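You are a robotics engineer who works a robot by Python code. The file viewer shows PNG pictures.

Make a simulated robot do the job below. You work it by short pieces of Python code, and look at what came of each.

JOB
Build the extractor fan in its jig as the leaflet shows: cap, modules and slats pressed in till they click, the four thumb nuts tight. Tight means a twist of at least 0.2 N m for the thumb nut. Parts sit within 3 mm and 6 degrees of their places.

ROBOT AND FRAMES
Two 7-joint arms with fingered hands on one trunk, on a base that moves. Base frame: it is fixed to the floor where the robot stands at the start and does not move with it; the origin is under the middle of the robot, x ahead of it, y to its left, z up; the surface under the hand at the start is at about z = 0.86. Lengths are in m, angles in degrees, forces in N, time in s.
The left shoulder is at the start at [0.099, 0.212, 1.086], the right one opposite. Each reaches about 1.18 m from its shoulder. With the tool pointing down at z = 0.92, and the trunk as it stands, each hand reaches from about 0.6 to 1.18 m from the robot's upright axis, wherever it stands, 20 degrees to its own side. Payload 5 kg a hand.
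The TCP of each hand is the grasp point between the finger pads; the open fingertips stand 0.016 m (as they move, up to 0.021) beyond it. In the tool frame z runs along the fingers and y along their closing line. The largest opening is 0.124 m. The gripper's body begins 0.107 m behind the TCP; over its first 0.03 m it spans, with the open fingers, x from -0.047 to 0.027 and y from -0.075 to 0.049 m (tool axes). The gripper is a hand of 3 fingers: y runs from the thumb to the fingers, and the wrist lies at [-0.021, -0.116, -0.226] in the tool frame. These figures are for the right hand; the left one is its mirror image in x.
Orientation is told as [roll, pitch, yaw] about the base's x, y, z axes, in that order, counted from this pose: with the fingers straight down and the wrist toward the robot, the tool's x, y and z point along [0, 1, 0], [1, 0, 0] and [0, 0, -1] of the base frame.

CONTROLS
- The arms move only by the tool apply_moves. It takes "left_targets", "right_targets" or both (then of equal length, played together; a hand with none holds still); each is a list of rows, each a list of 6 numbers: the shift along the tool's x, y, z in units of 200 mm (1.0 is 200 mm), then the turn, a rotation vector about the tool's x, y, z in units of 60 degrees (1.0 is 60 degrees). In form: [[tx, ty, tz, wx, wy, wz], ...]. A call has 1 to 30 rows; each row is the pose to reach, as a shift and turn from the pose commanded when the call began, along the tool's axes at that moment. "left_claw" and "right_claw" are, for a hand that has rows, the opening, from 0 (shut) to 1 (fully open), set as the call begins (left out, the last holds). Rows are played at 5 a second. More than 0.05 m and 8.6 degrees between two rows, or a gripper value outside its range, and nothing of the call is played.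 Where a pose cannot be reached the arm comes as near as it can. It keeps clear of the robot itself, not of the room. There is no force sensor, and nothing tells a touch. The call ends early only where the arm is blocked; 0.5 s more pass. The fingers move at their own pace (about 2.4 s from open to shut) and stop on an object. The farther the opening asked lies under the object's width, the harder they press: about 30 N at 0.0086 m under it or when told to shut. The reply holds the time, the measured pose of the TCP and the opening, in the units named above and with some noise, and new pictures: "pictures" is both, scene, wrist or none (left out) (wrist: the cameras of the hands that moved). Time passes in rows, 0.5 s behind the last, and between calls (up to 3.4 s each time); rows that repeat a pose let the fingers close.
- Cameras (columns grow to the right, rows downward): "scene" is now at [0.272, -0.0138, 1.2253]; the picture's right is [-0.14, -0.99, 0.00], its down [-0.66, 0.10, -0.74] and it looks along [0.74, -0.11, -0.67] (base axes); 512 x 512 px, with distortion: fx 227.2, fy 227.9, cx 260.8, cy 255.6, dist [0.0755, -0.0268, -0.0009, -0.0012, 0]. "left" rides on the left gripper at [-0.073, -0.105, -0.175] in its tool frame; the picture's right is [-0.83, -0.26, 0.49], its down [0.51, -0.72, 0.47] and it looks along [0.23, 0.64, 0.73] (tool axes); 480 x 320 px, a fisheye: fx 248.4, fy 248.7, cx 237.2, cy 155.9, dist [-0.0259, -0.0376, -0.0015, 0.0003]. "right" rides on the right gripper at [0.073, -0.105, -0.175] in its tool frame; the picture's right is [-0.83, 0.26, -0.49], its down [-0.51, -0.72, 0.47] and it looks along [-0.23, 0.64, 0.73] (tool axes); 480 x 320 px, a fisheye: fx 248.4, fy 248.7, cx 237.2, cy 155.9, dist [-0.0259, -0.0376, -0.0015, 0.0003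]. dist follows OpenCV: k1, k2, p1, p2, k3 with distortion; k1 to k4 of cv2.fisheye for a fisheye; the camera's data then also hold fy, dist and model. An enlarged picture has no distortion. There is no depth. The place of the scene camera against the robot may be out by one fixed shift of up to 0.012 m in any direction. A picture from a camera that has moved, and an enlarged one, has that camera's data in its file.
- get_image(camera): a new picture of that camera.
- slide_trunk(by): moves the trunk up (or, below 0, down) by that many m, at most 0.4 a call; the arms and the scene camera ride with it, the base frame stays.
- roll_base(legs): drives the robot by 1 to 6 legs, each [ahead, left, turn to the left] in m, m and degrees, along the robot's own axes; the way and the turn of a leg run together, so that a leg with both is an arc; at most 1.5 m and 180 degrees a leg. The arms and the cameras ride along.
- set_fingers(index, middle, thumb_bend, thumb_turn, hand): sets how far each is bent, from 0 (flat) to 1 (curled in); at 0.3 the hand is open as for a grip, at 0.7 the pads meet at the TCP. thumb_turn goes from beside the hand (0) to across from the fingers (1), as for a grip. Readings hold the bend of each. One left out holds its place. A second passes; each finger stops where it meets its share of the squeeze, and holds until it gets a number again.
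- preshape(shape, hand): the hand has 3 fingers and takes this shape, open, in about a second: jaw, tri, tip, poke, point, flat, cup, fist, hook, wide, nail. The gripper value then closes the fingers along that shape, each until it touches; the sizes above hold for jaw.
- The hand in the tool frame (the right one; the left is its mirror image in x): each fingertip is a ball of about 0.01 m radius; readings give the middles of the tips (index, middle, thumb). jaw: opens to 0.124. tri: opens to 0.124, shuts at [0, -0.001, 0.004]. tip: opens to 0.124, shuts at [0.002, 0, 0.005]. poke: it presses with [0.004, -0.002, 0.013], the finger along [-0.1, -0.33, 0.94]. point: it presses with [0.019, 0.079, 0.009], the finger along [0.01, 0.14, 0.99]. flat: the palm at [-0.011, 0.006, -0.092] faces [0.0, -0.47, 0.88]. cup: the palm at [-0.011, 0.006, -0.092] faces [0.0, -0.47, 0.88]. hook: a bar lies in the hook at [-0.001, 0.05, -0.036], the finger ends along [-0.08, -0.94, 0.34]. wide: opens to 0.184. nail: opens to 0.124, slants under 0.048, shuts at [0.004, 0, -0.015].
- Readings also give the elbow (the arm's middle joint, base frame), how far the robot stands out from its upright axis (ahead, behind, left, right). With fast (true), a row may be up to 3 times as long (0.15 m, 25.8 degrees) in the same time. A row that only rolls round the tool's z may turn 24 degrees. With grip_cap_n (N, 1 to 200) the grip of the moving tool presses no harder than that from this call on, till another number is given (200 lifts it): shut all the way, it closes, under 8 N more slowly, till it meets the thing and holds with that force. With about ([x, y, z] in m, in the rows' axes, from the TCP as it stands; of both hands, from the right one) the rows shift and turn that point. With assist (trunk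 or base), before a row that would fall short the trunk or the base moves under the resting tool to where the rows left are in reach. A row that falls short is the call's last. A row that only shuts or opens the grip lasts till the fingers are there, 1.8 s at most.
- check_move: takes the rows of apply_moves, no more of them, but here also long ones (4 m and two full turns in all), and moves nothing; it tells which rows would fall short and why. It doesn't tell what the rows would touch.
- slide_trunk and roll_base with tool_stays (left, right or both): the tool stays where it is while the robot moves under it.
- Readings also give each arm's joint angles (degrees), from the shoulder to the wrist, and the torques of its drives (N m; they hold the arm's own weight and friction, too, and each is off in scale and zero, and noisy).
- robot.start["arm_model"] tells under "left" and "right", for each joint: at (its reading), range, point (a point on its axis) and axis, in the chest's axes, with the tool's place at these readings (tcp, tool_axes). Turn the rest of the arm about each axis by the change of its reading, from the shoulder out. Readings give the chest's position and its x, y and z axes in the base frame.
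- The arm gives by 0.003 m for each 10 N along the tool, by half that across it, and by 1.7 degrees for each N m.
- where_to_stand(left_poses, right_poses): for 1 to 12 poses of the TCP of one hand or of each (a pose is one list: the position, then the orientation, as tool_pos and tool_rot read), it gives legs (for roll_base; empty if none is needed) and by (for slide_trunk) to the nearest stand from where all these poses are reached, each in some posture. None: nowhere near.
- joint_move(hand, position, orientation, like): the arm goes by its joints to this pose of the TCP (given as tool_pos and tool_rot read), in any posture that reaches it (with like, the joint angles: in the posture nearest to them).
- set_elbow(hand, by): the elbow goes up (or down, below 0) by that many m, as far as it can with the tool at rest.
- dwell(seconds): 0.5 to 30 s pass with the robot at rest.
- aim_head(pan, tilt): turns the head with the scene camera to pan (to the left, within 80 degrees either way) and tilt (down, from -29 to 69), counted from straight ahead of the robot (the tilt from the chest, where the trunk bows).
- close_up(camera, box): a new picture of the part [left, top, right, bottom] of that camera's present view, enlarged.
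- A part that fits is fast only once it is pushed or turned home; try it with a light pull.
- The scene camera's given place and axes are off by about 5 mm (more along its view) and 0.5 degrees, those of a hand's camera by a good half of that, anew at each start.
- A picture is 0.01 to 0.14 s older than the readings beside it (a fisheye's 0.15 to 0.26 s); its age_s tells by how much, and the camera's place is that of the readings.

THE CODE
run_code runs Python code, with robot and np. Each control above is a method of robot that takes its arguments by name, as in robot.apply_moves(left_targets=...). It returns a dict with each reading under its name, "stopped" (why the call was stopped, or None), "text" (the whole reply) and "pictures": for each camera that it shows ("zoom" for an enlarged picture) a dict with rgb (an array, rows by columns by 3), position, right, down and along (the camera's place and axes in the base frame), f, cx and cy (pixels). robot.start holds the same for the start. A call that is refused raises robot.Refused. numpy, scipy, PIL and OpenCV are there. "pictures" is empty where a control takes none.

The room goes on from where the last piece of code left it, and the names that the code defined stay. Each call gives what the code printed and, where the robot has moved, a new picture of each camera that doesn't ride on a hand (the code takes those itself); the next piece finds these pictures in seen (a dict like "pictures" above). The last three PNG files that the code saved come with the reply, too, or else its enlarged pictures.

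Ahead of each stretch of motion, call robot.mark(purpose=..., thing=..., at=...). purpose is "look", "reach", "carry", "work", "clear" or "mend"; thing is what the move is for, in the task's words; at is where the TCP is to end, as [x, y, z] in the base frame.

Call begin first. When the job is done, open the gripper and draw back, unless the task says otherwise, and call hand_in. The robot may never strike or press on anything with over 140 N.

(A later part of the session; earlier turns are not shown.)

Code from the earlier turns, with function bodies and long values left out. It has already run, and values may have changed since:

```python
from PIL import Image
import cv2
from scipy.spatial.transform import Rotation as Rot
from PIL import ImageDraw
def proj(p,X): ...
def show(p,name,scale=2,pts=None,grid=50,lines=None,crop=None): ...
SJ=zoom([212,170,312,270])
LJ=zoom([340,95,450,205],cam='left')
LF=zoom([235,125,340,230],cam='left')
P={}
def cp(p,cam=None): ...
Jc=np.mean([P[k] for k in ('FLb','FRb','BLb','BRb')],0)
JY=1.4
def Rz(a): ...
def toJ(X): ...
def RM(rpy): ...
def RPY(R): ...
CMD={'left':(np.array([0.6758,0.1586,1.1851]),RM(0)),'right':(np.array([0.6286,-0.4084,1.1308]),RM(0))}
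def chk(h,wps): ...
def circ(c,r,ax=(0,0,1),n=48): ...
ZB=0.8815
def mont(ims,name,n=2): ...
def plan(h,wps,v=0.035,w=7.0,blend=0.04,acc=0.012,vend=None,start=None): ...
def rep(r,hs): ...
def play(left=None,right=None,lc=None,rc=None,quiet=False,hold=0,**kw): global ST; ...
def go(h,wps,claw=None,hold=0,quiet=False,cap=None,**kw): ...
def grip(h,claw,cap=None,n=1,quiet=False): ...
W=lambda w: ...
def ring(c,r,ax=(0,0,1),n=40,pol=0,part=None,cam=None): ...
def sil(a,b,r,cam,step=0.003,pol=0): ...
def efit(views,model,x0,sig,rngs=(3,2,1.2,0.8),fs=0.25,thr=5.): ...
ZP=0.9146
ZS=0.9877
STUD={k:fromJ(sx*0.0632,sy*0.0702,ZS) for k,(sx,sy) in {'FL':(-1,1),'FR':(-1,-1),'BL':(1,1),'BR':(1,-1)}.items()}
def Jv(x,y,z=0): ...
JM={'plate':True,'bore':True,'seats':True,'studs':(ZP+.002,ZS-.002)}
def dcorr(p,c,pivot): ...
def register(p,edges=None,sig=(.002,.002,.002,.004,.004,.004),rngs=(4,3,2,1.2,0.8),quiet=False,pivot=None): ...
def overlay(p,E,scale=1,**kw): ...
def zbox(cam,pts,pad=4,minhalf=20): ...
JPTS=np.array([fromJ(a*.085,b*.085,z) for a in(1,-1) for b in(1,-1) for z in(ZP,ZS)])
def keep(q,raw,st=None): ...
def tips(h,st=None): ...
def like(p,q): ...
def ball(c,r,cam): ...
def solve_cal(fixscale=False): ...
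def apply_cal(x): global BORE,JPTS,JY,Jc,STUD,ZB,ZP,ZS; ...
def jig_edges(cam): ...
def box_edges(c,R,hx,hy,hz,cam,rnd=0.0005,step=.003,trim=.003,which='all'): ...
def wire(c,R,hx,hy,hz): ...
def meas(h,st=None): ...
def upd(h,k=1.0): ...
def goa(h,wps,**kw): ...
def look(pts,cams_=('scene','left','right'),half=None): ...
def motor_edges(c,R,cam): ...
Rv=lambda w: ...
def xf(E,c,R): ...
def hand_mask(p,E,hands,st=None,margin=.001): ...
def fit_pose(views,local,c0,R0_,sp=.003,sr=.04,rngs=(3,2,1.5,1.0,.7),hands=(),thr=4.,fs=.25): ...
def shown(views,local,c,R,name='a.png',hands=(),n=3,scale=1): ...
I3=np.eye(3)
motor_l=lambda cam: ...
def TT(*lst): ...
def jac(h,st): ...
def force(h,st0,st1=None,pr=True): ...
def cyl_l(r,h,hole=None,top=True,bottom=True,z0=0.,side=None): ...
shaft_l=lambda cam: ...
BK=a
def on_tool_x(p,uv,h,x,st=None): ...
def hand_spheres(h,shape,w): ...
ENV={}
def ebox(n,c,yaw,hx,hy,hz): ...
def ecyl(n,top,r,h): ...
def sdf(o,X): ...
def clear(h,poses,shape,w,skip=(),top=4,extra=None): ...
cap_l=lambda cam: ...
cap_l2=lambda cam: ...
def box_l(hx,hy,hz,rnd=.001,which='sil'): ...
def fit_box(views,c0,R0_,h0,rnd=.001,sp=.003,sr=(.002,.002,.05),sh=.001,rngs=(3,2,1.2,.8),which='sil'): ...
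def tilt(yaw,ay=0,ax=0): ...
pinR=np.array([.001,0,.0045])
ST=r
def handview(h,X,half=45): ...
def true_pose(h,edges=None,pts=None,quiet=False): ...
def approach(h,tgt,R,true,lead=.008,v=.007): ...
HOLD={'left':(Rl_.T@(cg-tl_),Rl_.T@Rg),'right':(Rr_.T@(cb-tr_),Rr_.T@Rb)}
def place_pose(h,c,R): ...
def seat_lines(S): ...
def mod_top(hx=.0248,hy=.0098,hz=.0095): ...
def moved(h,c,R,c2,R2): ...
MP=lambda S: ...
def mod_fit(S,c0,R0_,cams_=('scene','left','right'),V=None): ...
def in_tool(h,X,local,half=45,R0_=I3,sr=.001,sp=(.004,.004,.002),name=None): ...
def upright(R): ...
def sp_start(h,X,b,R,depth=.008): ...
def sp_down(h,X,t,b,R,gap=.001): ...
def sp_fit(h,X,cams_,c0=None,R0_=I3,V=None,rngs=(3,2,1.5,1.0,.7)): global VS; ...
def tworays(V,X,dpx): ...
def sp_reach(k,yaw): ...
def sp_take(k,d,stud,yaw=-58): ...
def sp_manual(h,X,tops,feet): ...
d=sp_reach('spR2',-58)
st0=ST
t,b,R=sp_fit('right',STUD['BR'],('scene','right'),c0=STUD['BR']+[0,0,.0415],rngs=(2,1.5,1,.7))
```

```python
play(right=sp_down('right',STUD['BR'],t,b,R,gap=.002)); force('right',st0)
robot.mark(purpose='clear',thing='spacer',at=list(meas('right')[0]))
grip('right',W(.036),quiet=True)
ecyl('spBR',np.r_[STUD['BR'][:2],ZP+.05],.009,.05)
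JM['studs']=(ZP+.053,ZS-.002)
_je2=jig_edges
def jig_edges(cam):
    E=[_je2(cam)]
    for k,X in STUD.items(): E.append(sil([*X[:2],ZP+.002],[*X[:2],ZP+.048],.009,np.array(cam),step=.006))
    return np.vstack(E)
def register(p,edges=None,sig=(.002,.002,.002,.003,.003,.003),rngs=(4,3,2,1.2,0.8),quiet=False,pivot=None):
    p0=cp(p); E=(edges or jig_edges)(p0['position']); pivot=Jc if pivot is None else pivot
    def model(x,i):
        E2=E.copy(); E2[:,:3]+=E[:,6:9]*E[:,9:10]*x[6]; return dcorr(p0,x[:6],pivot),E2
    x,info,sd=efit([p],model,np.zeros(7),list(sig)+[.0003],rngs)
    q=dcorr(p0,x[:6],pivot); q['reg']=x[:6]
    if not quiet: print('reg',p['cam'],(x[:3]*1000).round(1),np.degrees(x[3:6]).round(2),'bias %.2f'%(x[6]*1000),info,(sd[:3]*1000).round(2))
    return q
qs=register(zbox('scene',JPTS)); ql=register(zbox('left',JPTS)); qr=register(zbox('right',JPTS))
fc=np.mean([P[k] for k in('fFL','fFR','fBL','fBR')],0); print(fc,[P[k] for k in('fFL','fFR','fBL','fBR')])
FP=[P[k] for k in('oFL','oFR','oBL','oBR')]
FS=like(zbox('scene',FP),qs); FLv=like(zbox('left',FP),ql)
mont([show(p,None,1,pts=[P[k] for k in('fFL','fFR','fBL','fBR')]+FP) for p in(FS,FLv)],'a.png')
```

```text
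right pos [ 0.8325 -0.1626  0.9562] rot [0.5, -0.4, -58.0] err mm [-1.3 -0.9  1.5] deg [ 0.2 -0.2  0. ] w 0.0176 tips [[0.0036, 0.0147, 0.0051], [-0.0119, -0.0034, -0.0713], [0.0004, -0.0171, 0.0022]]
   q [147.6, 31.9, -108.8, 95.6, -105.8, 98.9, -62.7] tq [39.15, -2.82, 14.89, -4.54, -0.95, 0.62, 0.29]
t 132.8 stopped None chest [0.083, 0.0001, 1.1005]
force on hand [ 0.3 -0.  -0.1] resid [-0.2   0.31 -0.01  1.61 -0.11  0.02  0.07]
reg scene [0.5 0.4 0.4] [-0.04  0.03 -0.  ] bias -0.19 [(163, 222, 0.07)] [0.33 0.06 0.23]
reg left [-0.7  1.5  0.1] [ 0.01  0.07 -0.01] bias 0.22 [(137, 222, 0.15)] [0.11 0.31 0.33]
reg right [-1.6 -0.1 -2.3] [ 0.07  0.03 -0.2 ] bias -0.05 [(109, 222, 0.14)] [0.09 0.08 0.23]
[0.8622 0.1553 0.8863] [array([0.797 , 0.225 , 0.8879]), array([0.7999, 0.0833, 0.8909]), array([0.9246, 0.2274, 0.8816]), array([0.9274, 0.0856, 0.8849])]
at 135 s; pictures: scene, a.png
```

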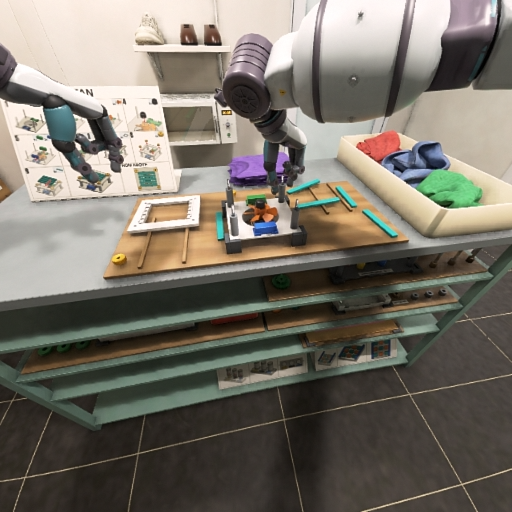

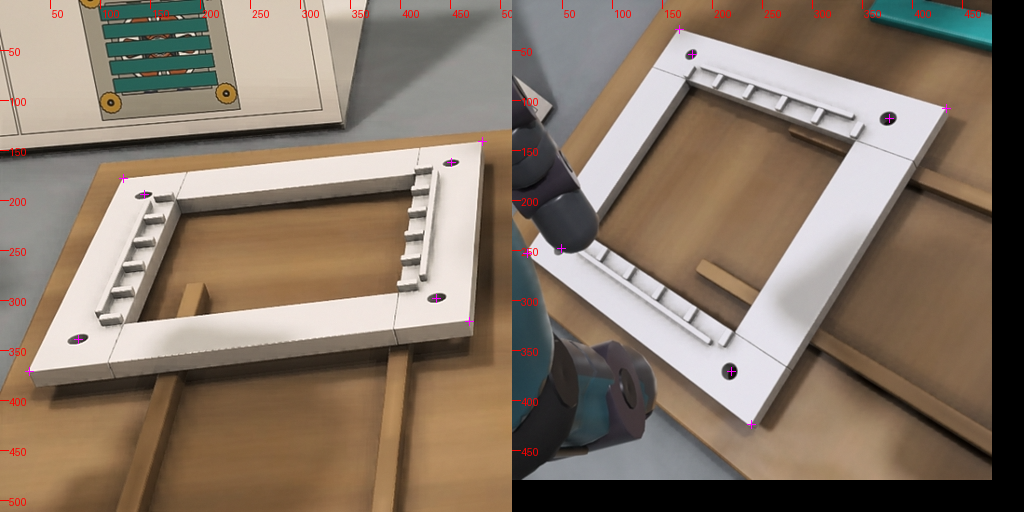

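```python
FD=dict(ho=.085,ix=.0555,iy=.0548,rh=.004,th=.008)
def frame_edges(cam,ho=None,ix=None,iy=None,rh=None,th=None,holes=True):
    ho=ho or FD['ho'];ix=ix or FD['ix'];iy=iy or FD['iy'];rh=rh or FD['rh'];th=th or FD['th']; E=[]
    def sg(a,b,o,pol=0,n=24):
        a=np.array(a,float);b=np.array(b,float);s=np.linspace(.04,.96,n)[:,None];t=(b-a)/np.linalg.norm(b-a)
        return np.c_[a+s*(b-a),np.tile(t,(n,1)),np.tile(o,(n,1)),np.full(n,pol)]
    for s in(1,-1):
        E.append(sg([s*ho,-ho,0],[s*ho,ho,0],[s,0,0],1)); E.append(sg([-ho,s*ho,0],[ho,s*ho,0],[0,s,0],1))
        E.append(sg([s*ix,-iy,0],[s*ix,iy,0],[-s,0,0],1,16))
        if s*cam[0]>.09: E.append(sg([s*ho,-ho,-th],[s*ho,ho,-th],[0,0,-1],0,12))
        if s*cam[1]>.09: E.append(sg([-ho,s*ho,-th],[ho,s*ho,-th],[0,0,-1],0,12))
        if holes:
            for u in(1,-1): E.append(ring([s*.064,u*.071,0],rh,n=16,pol=-1))
    return np.vstack(E)
A=np.array([[-.064,.071,0],[-.064,-.071,0],[.064,.071,0],[.064,-.071,0]]); Bp=np.array([P[k] for k in('fFL','fFR','fBL','fBR')])
FR0=Rot.align_vectors(Bp-fc,A)[0].as_matrix()
qSJ=register(SJ,_je2,quiet=True); qLJ=register(LJ,_je2,quiet=True)
FV=[FS,FLv,like(LF,qLJ)]
def fm(x,i):
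    c=fc+x[:3]; R=Rv(x[3:6])@FR0; return FV[i],xf(frame_edges(FR0.T@(FV[i]['position']-fc),x[6],x[7],None,x[8],x[9]),c,R)
x,info,sd=efit(FV,fm,[0,0,0,0,0,0,.085,.0555,.004,.008],[.002]*3+[.02]*3+[.001]*4,rngs=(2,1.5,1,.7)); print(x,info)
fc=fc+x[:3]; FR0=Rv(x[3:6])@FR0; FD.update(ho=x[6],ix=x[7],rh=x[8],th=x[9]); print(fc,Rot.from_matrix(FR0).as_euler('xyz',degrees=True))
def local_ortho(p,c,R,z,x0,x1,y0,y1,res=.0001):
    xs=np.arange(x1,x0,-res); ys=np.arange(y1,y0,-res); Y,X=np.meshgrid(ys,xs); Q=np.stack([X.ravel(),Y.ravel(),np.full(X.size,z)],1)@R.T+c
    uv=proj(p,Q).astype(np.float32).reshape(X.shape+(2,)); im=Image.fromarray(cv2.remap(p['rgb'],uv[...,0],uv[...,1],cv2.INTER_CUBIC)); d=ImageDraw.Draw(im)
    for x_ in np.arange(np.ceil(x0*100)/100,x1,.01): v=(x1-x_)/res; d.line([0,v,6,v],fill=(255,0,0)); d.text((7,v-5),'%d'%round(x_*1000),fill=(255,0,0))
    for y_ in np.arange(np.ceil(y0*100)/100,y1,.01): u=(y1-y_)/res; d.line([u,0,u,6],fill=(255,0,0)); d.text((u-8,7),'%d'%round(y_*1000),fill=(255,0,0))
    return im
a=like(zbox('left',[fc+FR0@[.06,-.06,0],fc+FR0@[-.07,-.06,0]],pad=8),ql); b=like(zbox('scene',[fc+FR0@[.06,-.06,0],fc+FR0@[-.07,-.06,0]],minhalf=20),qs)
mont([local_ortho(p,fc,FR0,z_,-.07,.07,-.08,-.045,.00015) for p,z_ in((a,0),(a,.004),(b,0),(b,.004))],'a.png',n=4)
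```

```text
[-0.0001  0.0003  0.0001 -0.0004  0.003   0.0017  0.0849  0.0558  0.0037  0.0073] [(216, 216, 0.06), (62, 204, 0.4), (204, 204, 0.1)]
[0.8621 0.1556 0.8865] [-1.2654  2.9398  1.1753]
at 135 s; pictures: a.png
```

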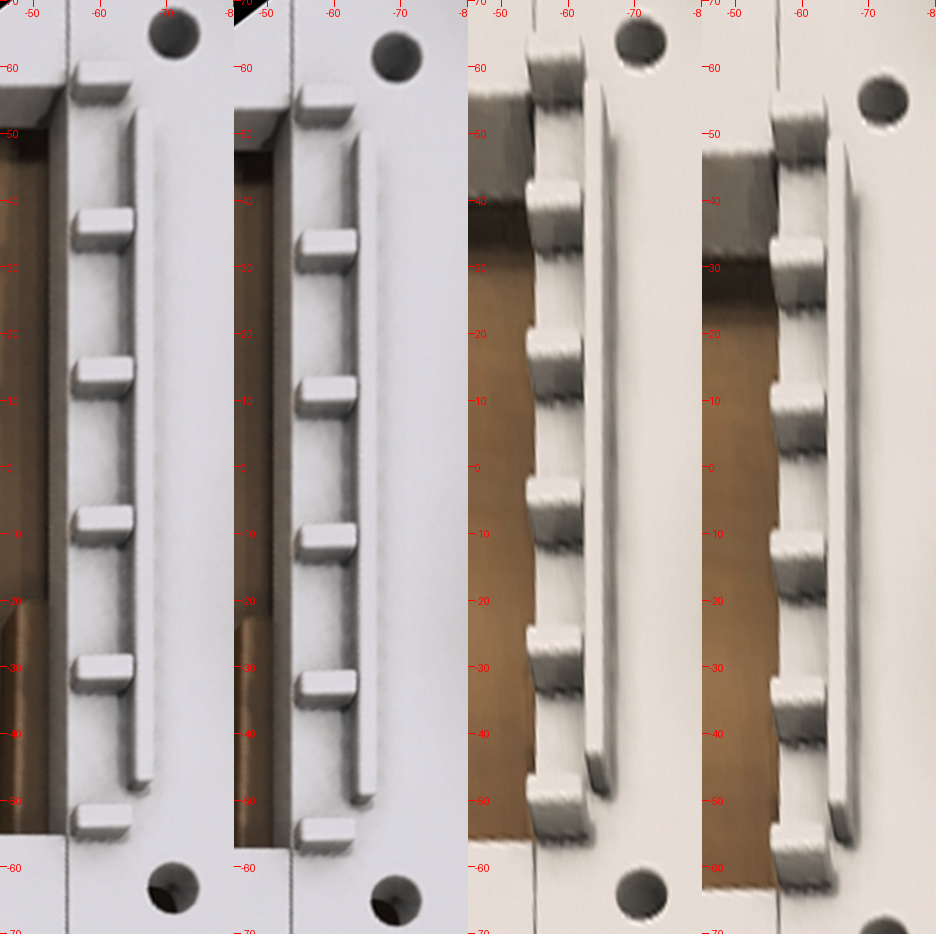

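```python
FD['th']=.0075
ebox('battL',[.749,.1865,ZB+.004],1.3,.093,.004,.004); ebox('battR',[.752,.0975,ZB+.004],1.3,.093,.004,.004)
bar=fc+FR0@[-.0704,0,-.00375]; RF=RM([-1.3,0,1.2]); pinT=np.array([0,-.0005,.0043]); tf=bar-RF@pinT; print(tf)
print('frame',clear('left',[(tf+[0,0,z_],RF) for z_ in(0,.02)],'tri',.043))
nut_l=lambda cam:np.vstack([ring([0,0,0],.0125,n=48,cam=cam),ring([0,0,0],.0034,n=20,cam=cam,pol=-1),sil([0,0,-.0095],[0,0,-.001],.0126,cam,step=.0015)])
NV=[like(zbox('right',[P['nutB3']],minhalf=25),qr),BK[0]]
c,R=fit_pose(NV,nut_l,P['nutB3'],I3,sr=.001); shown(NV,nut_l,c,R); P['nutB3']=c; ecyl('nutB3',c,.0128,.0135); print(toJ(c))
for y in(-100,-110,-120):
    tn=np.r_[c[:2],ZB+.0127]-RM(y)@pinR; print(y,clear('right',[(tn+[0,0,z_],y) for z_ in(0,.01,.02,.04,.06)],'tip',.038,skip=['nutB3','board']))
```

```text
[0.7921 0.1542 0.8906]
frame board 0.8 (row 0, [-0.    -0.035  0.011]); battL 8.5 (row 0, [0.012 0.032 0.005]); battR 30.4 (row 0, [-0.012  0.032  0.005]); nutFL 82.3 (row 0, [-0.    -0.042 -0.024])
fit [ 0.8811 -0.1766  0.8865] shift mm [-0.5  1.7  1.4] xyz deg [-0. -0. -0.] [(62, 78), (52, 78)] sd [0.13 0.27 0.34] [0.1 0.1 0.1]
[ 0.1119 -0.0884  0.8865]
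-100 blkx1-1 9.6 (row 0, [ 0.    -0.033 -0.005]); blky1-1 10.9 (row 0, [-0.013  0.019 -0.041]); studBR 14.4 (row 0, [-0.017  0.007 -0.108]); spBR 15.9 (row 0, [-0.013 -0.006 -0.048])
-110 blky1-1 10.1 (row 0, [-0.013  0.019 -0.041]); blkx1-1 12.2 (row 0, [-0.013  0.019 -0.041]); studBR 12.7 (row 0, [-0.017  0.007 -0.108]); spBR 16.5 (row 0, [-0.013  0.006 -0.044])
-120 blky1-1 8.1 (row 0, [0.002 0.03  0.005]); blkx1-1 10.8 (row 0, [-0.013  0.019 -0.041]); studBR 11.6 (row 0, [-0.017  0.007 -0.108]); spBR 15.3 (row 0, [-0.013  0.006 -0.044])
at 135 s; pictures: a.png
```

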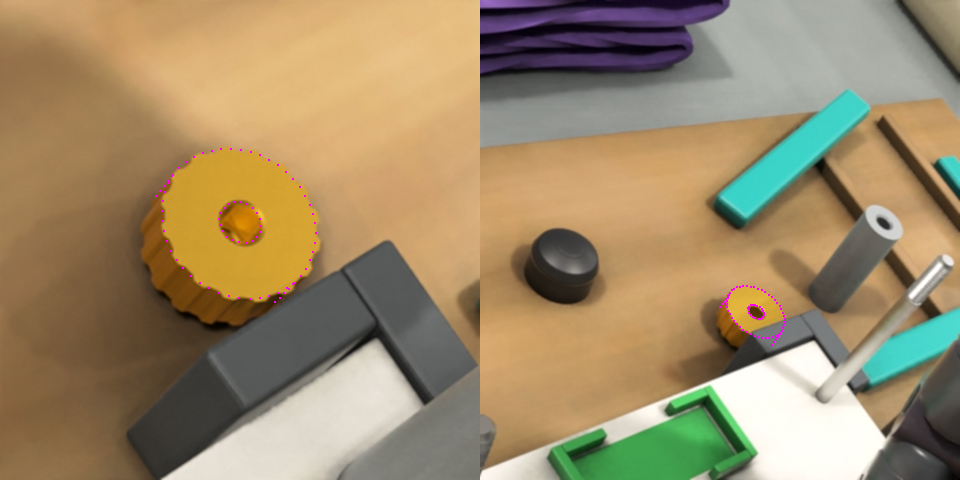

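```python
YN=-105; tn=np.r_[P['nutB3'][:2],ZB+.0127]-RM(YN)@pinR; p0,R0_=CMD['right']
Rp=plan('right',[(p0+[0,0,.02],R0_,.015),(p0+[0.005,0,.065],R0_),(np.r_[tn[:2]+[.004,0],1.015],YN),(tn+[0.002,0,.05],YN,.02),(tn+[0,0,.016],YN,.008)],blend=.02)
Lp=plan('left',[(tf+[0,0,.07],RF),(tf+[0,0,.016],RF,.015)],blend=.04)
print(len(Lp),len(Rp),clear('right',Rp,'tip',.038,skip=['spBR'])); print(chk('right',Rp[::2]+[Rp[-1]]))
robot.mark(purpose='reach',thing='frame',at=list(tf))
ST=robot.preshape(shape='tri',hand='left')
play(left=Lp,right=Rp,lc=W(.043),rc=W(.038),hold=2)
frame_l=lambda cam:frame_edges(cam)
def frame_rel(c0,R0_,sr=.002,sp=(.003,.003,.003)):
    p=cp(zbox('left',[c0+R0_@[a*.085,b*.085,0] for a in(1,-1) for b in(1,-1)]))
    c,R=fit_pose([p],frame_l,c0,R0_,sp=np.array(sp),sr=sr,hands=['left'],rngs=(5,3,2,1.2,.7)); return c,R,p
c,R,p=frame_rel(fc,FR0); cn,Rn,pn=in_tool('right',P['nutB3'],nut_l,sp=(.004,.004,.001))
mont([overlay(p,xf(frame_l(R.T@(p['position']-c)),c,R)),overlay(pn,xf(nut_l(pn['position']-cn),cn,I3))],'a.png')
```

```text
10 19 blkx1-1 12.2 (row 18, [ 0.    -0.03   0.004]); nutB3 12.3 (row 18, [ 0.    -0.03   0.004]); blky1-1 12.5 (row 18, [0.002 0.03  0.005]); studBR 13.9 (row 1, [ 0.    -0.03   0.004])
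every row is in reach
right fingertips at the last pose, as now bent (base frame): [[0.873, -0.204, 0.902], [0.868, -0.169, 0.964], [0.887, -0.15, 0.903]]
left pos [0.7924 0.1523 0.9063] rot [-1.4, -0.2, 1.3] err mm [ 0.3 -1.9 -0.3] deg [-0.1 -0.2  0.1] w 0.043 tips [[-0.0124, 0.0296, 0.004], [0.0124, 0.0309, 0.0036], [0.0002, -0.0312, 0.0038]]
   q [109.2, 45.8, -63.7, 111.3, 52.1, -87.7, 59.3] tq [36.13, 6.12, 14.0, 3.92, -0.86, 0.56, 0.71]
right pos [ 0.8807 -0.1768  0.9079] rot [-0.1, 0.3, -104.9] err mm [ 0.5 -0.4  1.9] deg [0.3 0.  0.1] w 0.0372 tips [[0.0015, 0.0292, 0.0045], [-0.0124, -0.0045, -0.0564], [0.0001, -0.0294, 0.0041]]
   q [144.5, 17.3, -119.6, 67.1, -83.9, 107.3, -34.0] tq [45.45, 0.22, 11.11, -7.08, -0.6, 1.07, 0.26]
t 140.0 stopped None chest [0.0805, 0.0013, 1.1033]
fit [0.8634 0.154  0.8867] shift mm [ 1.3 -1.6  0.2] xyz deg [-1.2  3.   1.1] [(104, 148)] sd [0.28 0.07 0.36] [0.1 0.1 0.1]
fit [ 0.8841 -0.1762  0.887 ] shift mm [3.  0.4 0.5] xyz deg [-0.  0.  0.] [(43, 65)] sd [0.43 0.42 0.86] [0.1 0.1 0.1]
  in tool [ 3.1 -1.3 20.9]
at 140 s; pictures: scene, a.png
```

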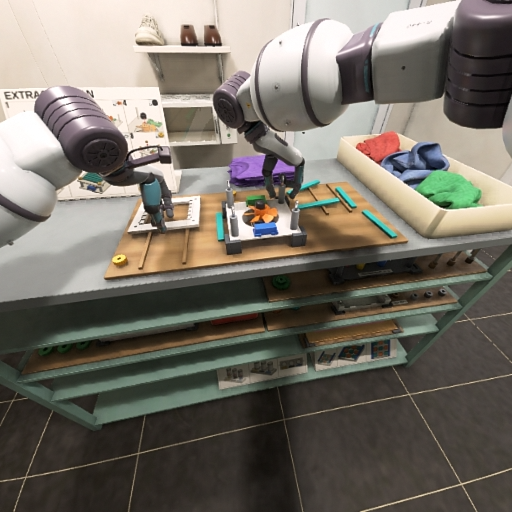

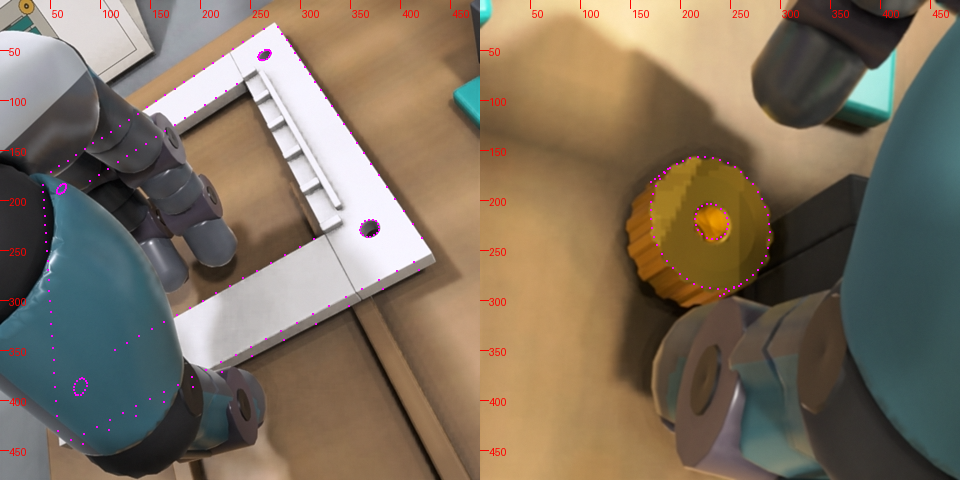

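```python
st0=ST
p0,R0_=CMD['left']; Lp=plan('left',[(p0+[.0008,.0003,-.006],R0_),(p0+[.0008,.0003,-.0158],R0_)],v=.005,blend=.002)
p0,R0_=CMD['right']; d=R0_@[.0016,-.001,0]; Rp=plan('right',[(p0+d+[0,0,-.006],R0_),(p0+d+[0,0,-.0172],R0_)],v=.005,blend=.002)
play(left=Lp,right=Rp,hold=1); force('left',st0); force('right',st0)
c,R,p=frame_rel(fc,FR0); pos,Rh=meas('left'); print('bar in tool',Rh.T@(c+R@[-.0704,0,-.00375]-pos)*1000)
cn,Rn,pn=in_tool('right',cn,nut_l,sp=(.004,.004,.001))
s=cp(zbox('scene',[bar],minhalf=20))
mont([show(s,None,1),overlay(pn,xf(nut_l(pn['position']-cn),cn,I3))],'a.png')
```

```text
left pos [0.7938 0.1527 0.8905] rot [-1.4, -0.2, 1.3] err mm [ 0.9 -1.8 -0.3] deg [-0.1 -0.2  0.1] w 0.043 tips [[-0.0124, 0.0296, 0.004], [0.0124, 0.0309, 0.0036], [0.0002, -0.0312, 0.0038]]
   q [107.9, 45.9, -64.1, 111.2, 50.8, -86.5, 59.4] tq [36.59, 7.12, 13.87, 4.64, -0.82, 0.6, 0.68]
right pos [ 0.8812 -0.1761  0.8898] rot [-0.1, 0.3, -104.9] err mm [-0.8 -0.3  1. ] deg [0.3 0.  0.1] w 0.0376 tips [[0.0015, 0.0292, 0.0045], [-0.0124, -0.0045, -0.0564], [0.0001, -0.0294, 0.0041]]
   q [143.7, 17.0, -120.8, 67.0, -83.6, 105.7, -33.6] tq [45.0, -0.43, 11.0, -6.71, -0.66, 1.19, 0.36]
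t 141.5 stopped None chest [0.0804, 0.0012, 1.1034]
force on hand [ 0.6 -0.2 -0.5] resid [ 0.2   0.92 -0.33  0.53 -0.    0.09 -0.02]
force on hand [ 0.2  0.2 -0. ] resid [-0.42 -0.78 -0.02  0.37 -0.06  0.06  0.1 ]
fit [0.8643 0.1536 0.8873] shift mm [ 2.2 -2.   0.8] xyz deg [-1.2  2.9  1.1] [(110, 157)] sd [0.24 0.07 0.29] [0.1 0.1 0.1]
bar in tool [-0.4376 -0.0454  3.3459]
fit [ 0.8846 -0.1766  0.8883] shift mm [ 0.6 -0.4  1.3] xyz deg [-0.  0.  0.] [(48, 78)] sd [0.46 0.41 0.81] [0.1 0.1 0.1]
  in tool [ 3.5 -0.4  1.5]
at 141 s; pictures: scene, a.png
```

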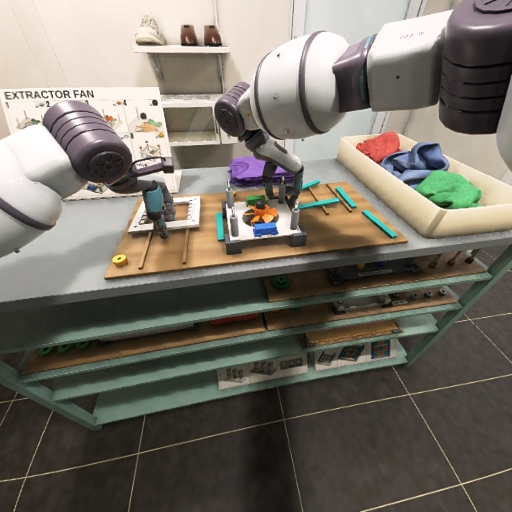

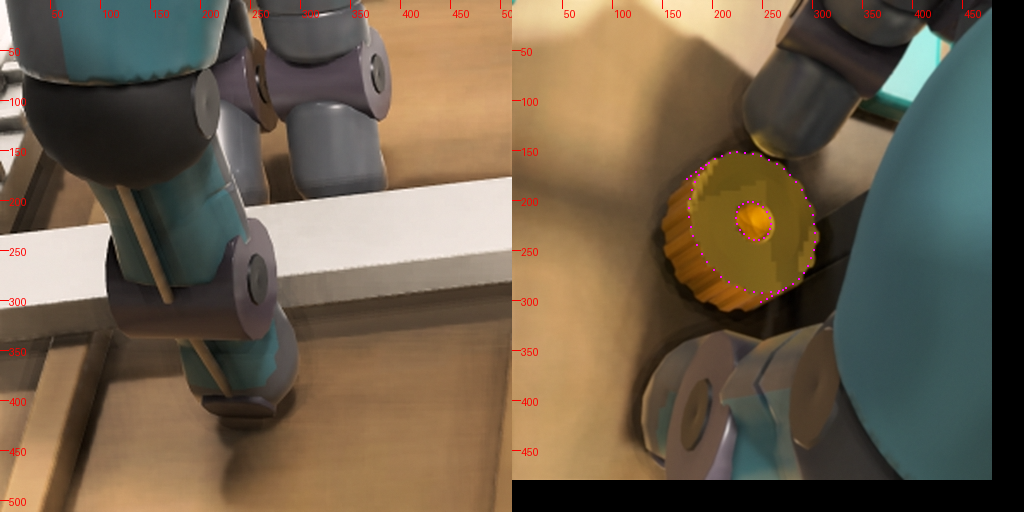

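```python
p0,R0_=CMD['right']; pr=(p0+R0_@[.002,0,.001],R0_)
play(left=[CMD['left']]*3,right=[pr]*3,lc=0,grip_cap_n=30,quiet=True)
grip('right',W(.014),cap=12); force('right',st0); rep(ST,['left']); force('left',st0)
c,R,p=frame_rel(fc,FR0,sr=.02); pos,Rh=meas('left'); HOLD['left']=(Rh.T@(c-pos),Rh.T@R); print('bar in tool',Rh.T@(c+R@[-.0704,0,-.00375]-pos)*1000)
cn,Rn,pn=in_tool('right',cn,nut_l,sp=(.004,.004,.001),sr=.02)
s=cp(zbox('scene',[bar],minhalf=20))
mont([show(s,None,1),overlay(pn,xf(nut_l(pn['position']-cn),cn,Rn))],'a.png')
```

```text
right pos [ 0.8839 -0.1775  0.8894] rot [0.0, 0.2, -104.9] err mm [ 0.  -1.2  1.6] deg [ 0.2 -0.1  0.1] w 0.0221 tips [[0.0023, 0.02, 0.0051], [-0.0132, -0.0037, -0.0627], [0.0, -0.0202, 0.0026]]
   q [143.6, 16.9, -120.9, 66.6, -83.7, 105.7, -33.9] tq [44.01, -1.98, 11.08, -5.82, -0.31, 0.7, 0.28]
t 143.8 stopped None chest [0.0803, 0.0012, 1.1034]
force on hand [-0.2 -1.6  1.7] resid [-0.15 -1.06 -0.28  0.59 -0.09  0.06  0.08]
left pos [0.7937 0.1526 0.8907] rot [-1.4, -0.2, 1.3] err mm [ 0.8 -1.9 -0.1] deg [-0.1 -0.2  0.1] w 0.025 tips [[-0.0123, 0.0215, 0.0037], [0.0121, 0.0229, 0.0036], [0.0003, -0.0205, 0.0027]]
   q [107.9, 45.9, -64.1, 111.2, 50.8, -86.5, 59.4] tq [36.75, 6.81, 13.99, 4.61, -0.75, 0.59, 0.64]
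t 143.8 stopped None chest [0.0803, 0.0012, 1.1034]
force on hand [ 0.9 -0.1 -0.8] resid [ 0.27  0.69 -0.28  0.34  0.01  0.09 -0.06]
fit [0.8646 0.1539 0.8876] shift mm [ 2.5 -1.7  1.2] xyz deg [-0.8  3.3  1.2] [(106, 153)] sd [0.27 0.07 0.28] [0.2 0.1 0.1]
bar in tool [-0.0921  0.421   2.7699]
fit [ 0.8851 -0.1771  0.8886] shift mm [ 0.4 -0.5  0.2] xyz deg [0.3 0.2 0. ] [(28, 58)] sd [0.52 0.52 0.92] [1.  0.9 1.1]
  in tool [ 1.1 -0.7  0.8]
at 144 s; pictures: scene, a.png
```

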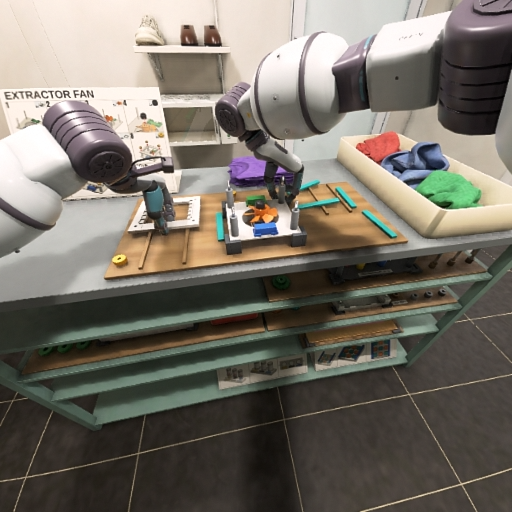

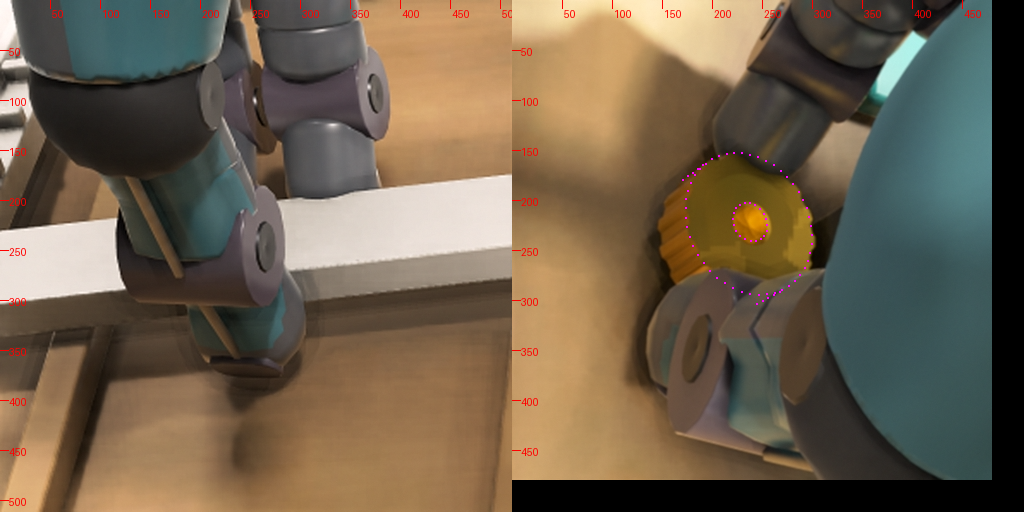

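```python
ENV.pop('nutB3'); HOLD['right']=(np.array([.0012,0,.002]),RM(YN).T)
p0,R0_=CMD['right']; Rp=plan('right',[(p0+[0.001,0,.016],R0_,.006),(p0+[.006,-.004,.06],R0_,.02),([.885,-.23,1.02],-80),([.80,-.33,1.03],22)],blend=.03)
hp,hR=place_pose('left',[fc[0],fc[1],1.005],Rz(JY)); print(hp,RPY(hR)); p0,R0_=CMD['left']
Lp=plan('left',[(p0+[0,0,.015],R0_,.006),(hp,hR,.02)],blend=.01)
print(len(Lp),len(Rp),clear('right',Rp,'tip',.024)); print(chk('right',Rp[::2]+[Rp[-1]]))
robot.mark(purpose='carry',thing='frame',at=list(place_pose('left',[*Jc[:2],.9638],Rz(JY))[0]))
play(left=Lp,right=Rp)
pos,Rh=meas('left'); c,R,p=frame_rel(pos+Rh@HOLD['left'][0],Rh@HOLD['left'][1],sr=.04)
s=cp(zbox('scene',[c+R@[a*.085,b*.085,0] for a in(1,-1) for b in(1,-1)]))
n=handview('right',meas('right')[0],40)
mont([overlay(q,xf(frame_l(R.T@(q['position']-c)),c,R)) for q in (s,p)]+[show(n,None,1)],'a.png',n=3)
```

```text
[0.7911 0.1542 1.004 ] [-0.6337 -3.5049  1.3416]
9 25 board 3.9 (row 0, [ 0.    -0.026  0.011]); blky1-1 10.3 (row 0, [0.002 0.022 0.005]); blkx1-1 14.3 (row 0, [ 0.    -0.022  0.004]); studBR 18.4 (row 0, [-0.017  0.007 -0.108])
every row is in reach
right fingertips at the last pose, as now bent (base frame): [[0.817, -0.321, 1.025], [0.801, -0.344, 1.093], [0.781, -0.338, 1.027]]
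left pos [0.7903 0.1552 1.0034] rot [-0.6, -3.5, 1.3] err mm [-0.8  1.  -0.6] deg [ 0.  0. -0.] w 0.0247 tips [[-0.0118, 0.0216, 0.0053], [0.0121, 0.0229, 0.0036], [0.0003, -0.0205, 0.0027]]
   q [115.8, 44.8, -60.5, 111.4, 55.0, -93.2, 57.7] tq [37.7, 4.22, 14.06, 2.17, -1.21, 0.66, 0.64]
right pos [ 0.8006 -0.3327  1.0303] rot [-0.1, -0.2, 21.8] err mm [ 0.6 -2.7  0.3] deg [-0.  -0.2 -0.2] w 0.0214 tips [[0.0023, 0.02, 0.0051], [-0.0128, -0.0041, -0.0714], [0.0014, -0.0195, 0.0026]]
   q [149.0, 63.2, -100.1, 99.4, -87.8, 62.7, -164.2] tq [29.89, -11.55, 17.13, -3.38, 0.09, -1.03, 0.31]
t 149.1 stopped None chest [0.0805, 0.0012, 1.1033]
fit [0.8607 0.1567 1.0038] shift mm [-0.5  0.1 -0.6] xyz deg [0.4 0.7 1.4] [(105, 152)] sd [0.3  0.07 0.29] [0.2 0.1 0.1]
at 149 s; pictures: scene, a.png
```

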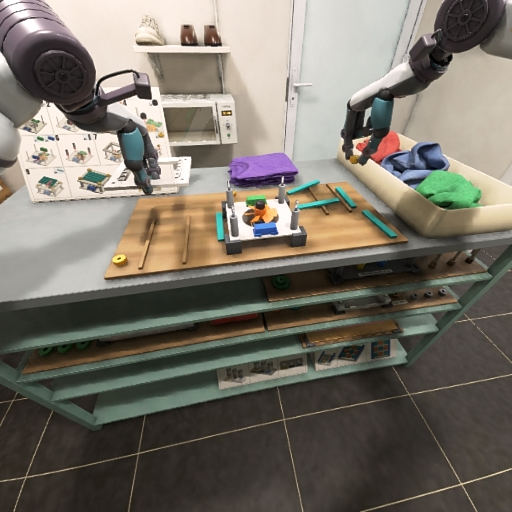

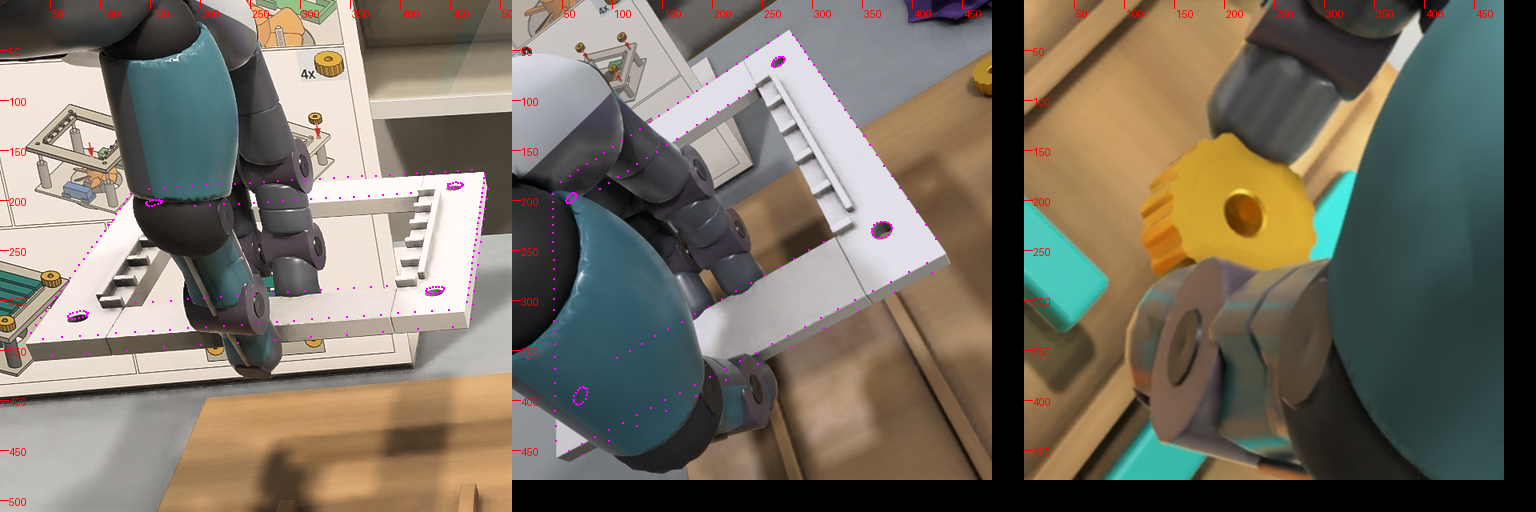

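```python
HOLD['left']=(Rh.T@(c-pos),Rh.T@R)
hp,hR=place_pose('left',[*Jc[:2],.9925],Rz(JY)); p0,R0_=CMD['left']
Lp=plan('left',[(np.r_[p0[:2]*.75+hp[:2]*.25,1.022],hR),(np.r_[hp[:2],1.022],hR),(hp+[0,0,.001],hR,.008)],v=.028,blend=.022)
print(len(Lp),clear('left',Lp,'tri',.03))
play(left=Lp,hold=2)
JM_old=dict(JM)
def low_edges(cam):
    """the jig's edges, leaving out what the frame hides from this camera"""
    E=jig_edges(cam); c,R=FRM; o=R.T@(np.array(cam)-c); X=(E[:,:3]-c)@R; keep_=np.ones(len(E),bool)
    for z in(0,-.0075):
        s=(z-o[2])/(X[:,2]-o[2]); Q=o+s[:,None]*(X-o); hit=(s<1)&(np.abs(Q[:,:2]).max(1)<.089)&(np.abs(Q[:,:2]).max(1)>.051); keep_&=~hit
    return E[keep_]
def frame_fit(c0,R0_,cams_=('scene','left','right')):
    global FRM; FRM=(c0,R0_); V=[]
    for cam in cams_:
        j=zbox(cam,np.vstack([JPTS,JPTS+[0,0,c0[2]-ZS]])); V.append(register(j,low_edges))
    c,R=fit_pose(V,frame_l,c0,R0_,sr=.02,hands=['left'],rngs=(4,3,2,1.2,.7)); FRM=(c,R)
    for k,(a,b) in {'FL':(-1,1),'FR':(-1,-1),'BL':(1,1),'BR':(1,-1)}.items(): print(k,((c+R@[a*.064,b*.071,-.0075]-STUD[k])*1000).round(1),end=' ')
    mont([overlay(q,np.vstack([hand_mask(q,xf(frame_l(R.T@(q['position']-c)),c,R),['left']),low_edges(q['position'])])) for q in V],'a.png',n=3); return c,R,V
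pos,Rh=meas('left'); c,R,V=frame_fit(pos+Rh@HOLD['left'][0],Rh@HOLD['left'][1])
```

```text
15 studFL 22.8 (row 7, [-0.    -0.028  0.011]); cap 39.0 (row 14, [0.012 0.028 0.011]); spFL 46.6 (row 7, [-0.    -0.028  0.011]); hub 50.1 (row 14, [0.012 0.028 0.011])
left pos [ 0.6964 -0.0931  0.9903] rot [-1.4, -4.4, 1.3] err mm [-0.5 -1.  -2. ] deg [-0.4 -0.2  0. ] w 0.0247 tips [[-0.0124, 0.0227, 0.005], [0.0121, 0.0229, 0.0036], [0.0003, -0.0205, 0.0027]]
   q [127.7, 22.6, -77.4, 115.0, 55.1, -100.4, 86.7] tq [38.89, 2.53, 14.77, -0.27, -1.39, 0.09, 0.68]
t 152.6 stopped None chest [0.0818, 0.0005, 1.1039]
reg scene [0.4 0.4 0.4] [ 0.02  0.06 -0.01] bias -0.21 [(89, 145, 0.05)] [0.42 0.09 0.32]
reg left [ 0.7  1.4 -2.3] [-0.03  0.07  0.12] bias 0.26 [(27, 88, 0.24)] [0.45 0.18 0.69]
reg right [-0.8  0.5  1.4] [-0.05  0.04 -0.1 ] bias 0.31 [(56, 114, 0.07)] [0.25 0.48 0.73]
fit [ 0.7669 -0.0897  0.9916] shift mm [ 0.   2.  -0.1] xyz deg [-0.3  0.1  1.6] [(149, 171), (99, 153), (89, 203)] sd [0.07 0.05 0.06] [0. 0. 0.]
FL [-0.9  0.6  3.6] FR [-0.1  0.7  4.4] BL [-0.8  1.3  3.3] BR [-0.1  1.4  4.1]
at 153 s; pictures: scene, a.png
```

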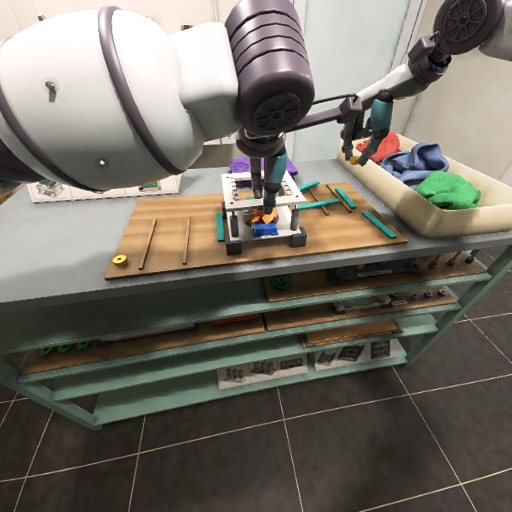

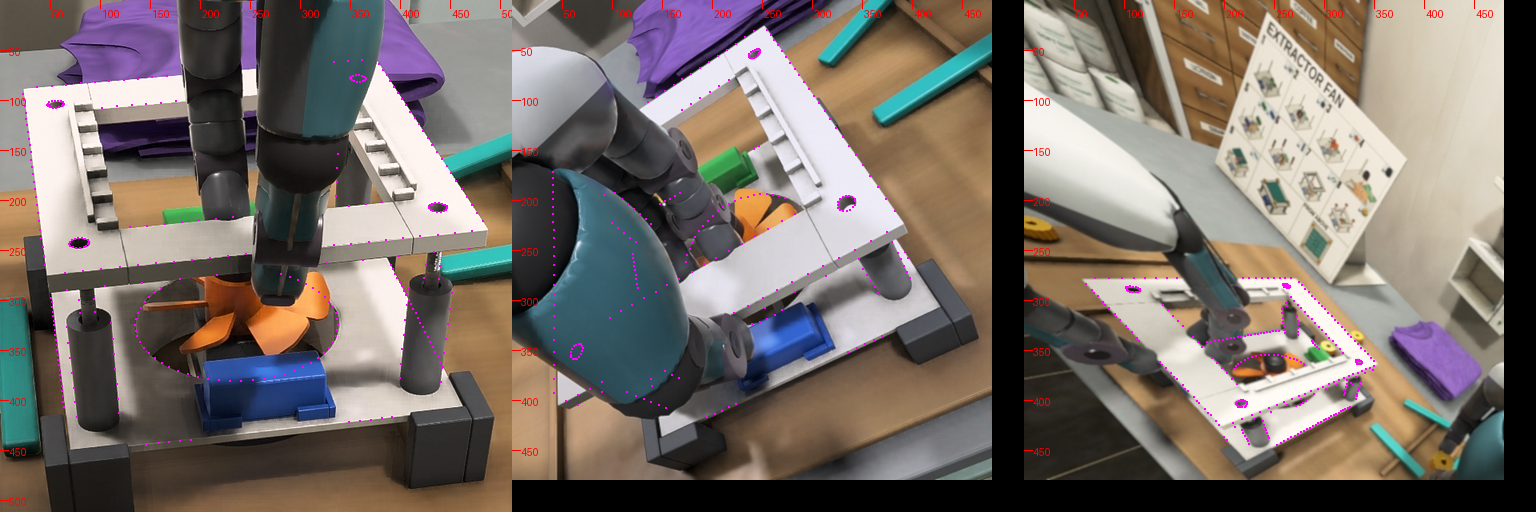

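```python
st0=ST; RJ_=Rz(JY)
go('left',[moved('left',c,R,[*Jc[:2],.9898],RJ_),moved('left',c,R,[*Jc[:2],.9825],RJ_)],v=.002,blend=.0005,hold=1); force('left',st0)
c,R,V=frame_fit(np.r_[Jc[:2],.983],RJ_)
```

```text
left pos [ 0.6971 -0.0959  0.9825] rot [-0.8, -4.3, 0.8] err mm [-0.2 -3.1 -0.5] deg [-0.1  0.  -0.1] w 0.025 tips [[-0.0117, 0.0218, 0.0042], [0.0124, 0.0224, 0.0038], [-0.0009, -0.0208, 0.003]]
   q [127.2, 22.5, -77.9, 114.9, 54.5, -100.1, 86.3] tq [38.68, 1.99, 13.99, -0.3, -1.54, 0.12, 0.76]
t 154.1 stopped None chest [0.0816, 0.0005, 1.1039]
force on hand [-1.1  0.5  1.1] resid [ 0.31 -0.56 -0.33  0.35 -0.06 -0.07  0.05]
reg scene [0.3 0.4 0.5] [0.03 0.04 0.05] bias -0.21 [(69, 122, 0.06)] [0.48 0.12 0.42]
reg left [ 1.3  0.8 -2.8] [-0.02  0.07  0.12] bias -0.06 [(23, 79, 0.12)] [0.45 0.21 0.67]
reg right [-0.4  1.2  0.4] [-0.    0.05 -0.07] bias 0.13 [(50, 108, 0.06)] [0.26 0.45 0.7 ]
fit [ 0.7674 -0.0911  0.9842] shift mm [ 0.1 -0.4  1.2] xyz deg [ 0.3 -0.5  2.1] [(157, 184), (76, 155), (61, 204)] sd [0.08 0.05 0.07] [0.1 0.  0. ]
FL [-0.9 -1.3 -3.8] FR [ 1.1 -1.2 -4.6] BL [-0.9  0.5 -2.6] BR [ 1.2  0.7 -3.4]
at 154 s; pictures: scene, a.png
```

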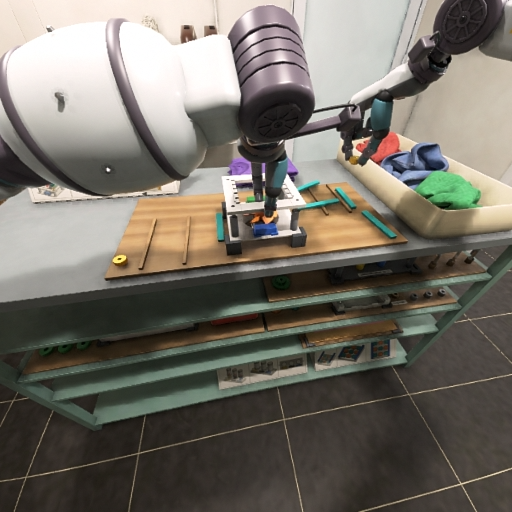

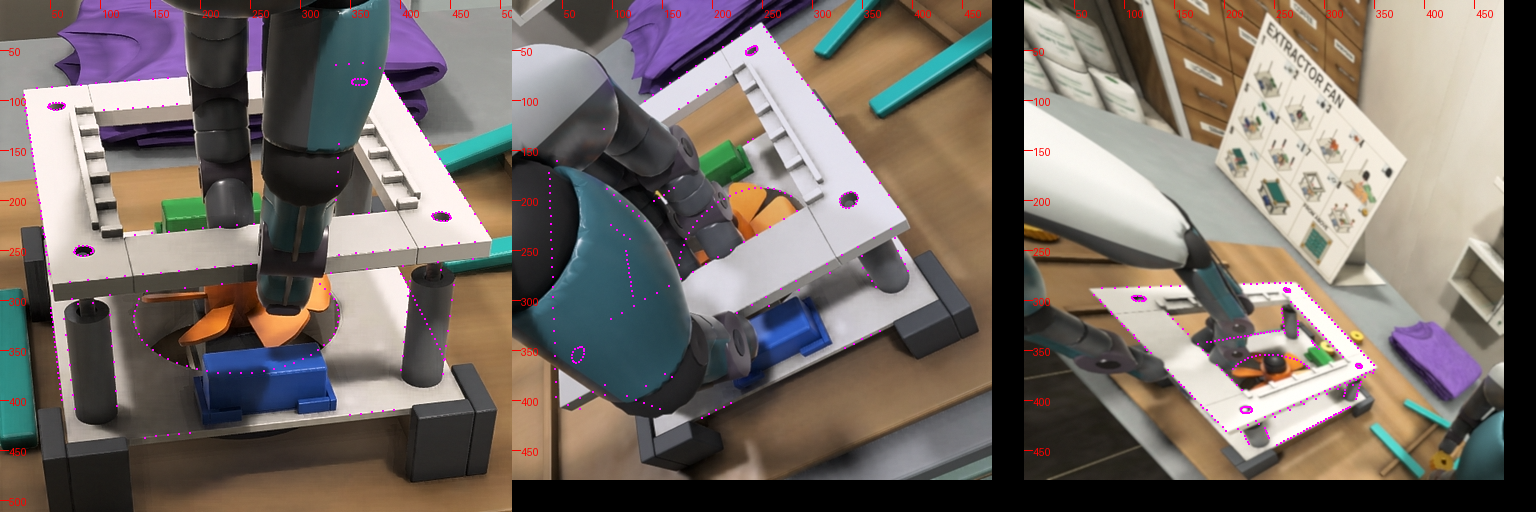

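```python
ims=[]
for cam,q in zip(('scene','left','right'),V):
    for k in {'scene':('FL','FR'),'left':('FR','BR'),'right':('FR','BR')}[cam]:
        z=like(zbox(cam,[STUD[k]],minhalf=9 if cam=='scene' else 12),q); im=show(z,None,1,lines=[circ(STUD[k],.002)],grid=0).resize((340,340)); ims.append(im)
mont(ims,'a.png',n=3)
```

```text
at 154 s; pictures: a.png
```

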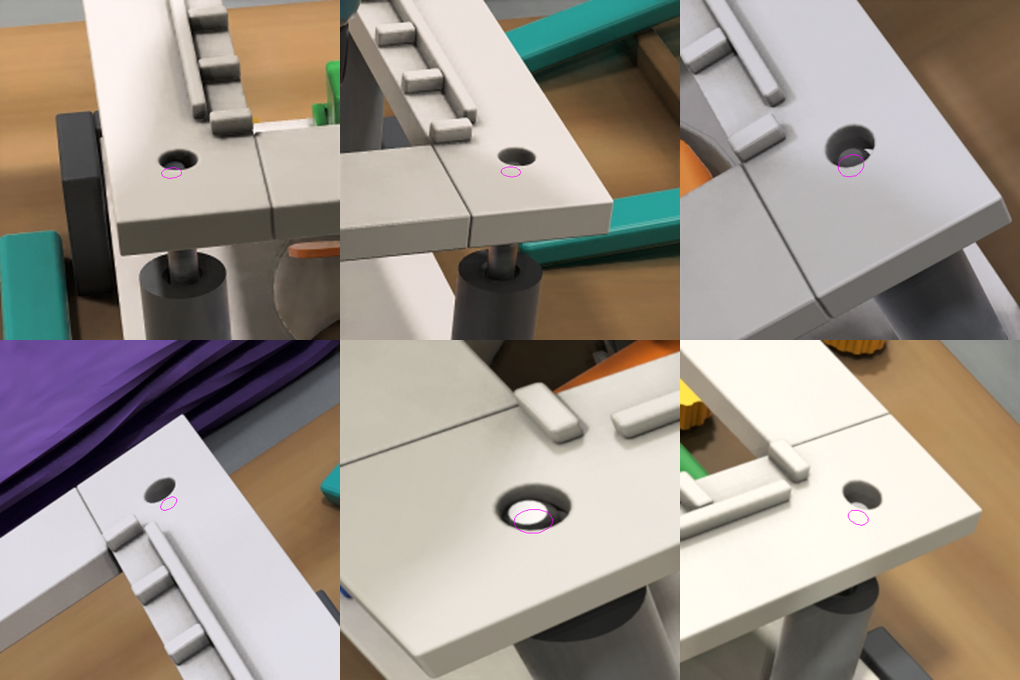

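```python
p0,R0_=CMD['left']; R1=Rv(np.radians([0,.4,0]))@R0_
go('left',[(p0+[0,.001,-.004],R1),(p0+[0,.0012,-.0195],R1)],v=.004,blend=.001,hold=1); force('left',st0)
c,R,V=frame_fit(np.r_[Jc[:2],.9645],RJ_)
```

```text
left pos [ 0.6951 -0.093   0.9638] rot [-0.9, -4.3, 0.8] err mm [-2.2 -1.4  0.3] deg [-0.2 -0.4 -0.1] w 0.025 tips [[-0.0117, 0.0218, 0.0042], [0.0124, 0.0224, 0.0038], [-0.0009, -0.0208, 0.003]]
   q [125.7, 22.9, -78.7, 115.7, 52.8, -99.5, 86.7] tq [38.29, 1.92, 14.25, 0.37, -1.28, -0.17, 0.69]
t 155.6 stopped None chest [0.0814, 0.0005, 1.1039]
force on hand [ 0.7 -0.6  0.5] resid [-0.24 -0.77 -0.18  0.44 -0.08 -0.1   0.05]
reg scene [0.1 0.2 0.6] [-0.1   0.05  0.08] bias -0.19 [(57, 115, 0.05)] [0.49 0.13 0.39]
reg left [-0.4  0.8 -0.6] [0.   0.06 0.08] bias 0.13 [(28, 94, 0.11)] [0.43 0.18 0.61]
reg right [-0.4  0.8  0.2] [-0.01  0.09 -0.04] bias 0.25 [(52, 115, 0.08)] [0.24 0.4  0.64]
fit [ 0.7666 -0.0898  0.9655] shift mm [-0.7  0.9  1. ] xyz deg [-0.  -0.7  1.2] [(126, 172), (87, 156), (74, 202)] sd [0.07 0.05 0.07] [0.1 0.  0. ]
FL [ -0.7   0.9 -23.1] FR [ -0.7   0.9 -23. ] BL [ -0.6   0.8 -21.5] BR [ -0.6   0.9 -21.4]
at 156 s; pictures: scene, a.png
```

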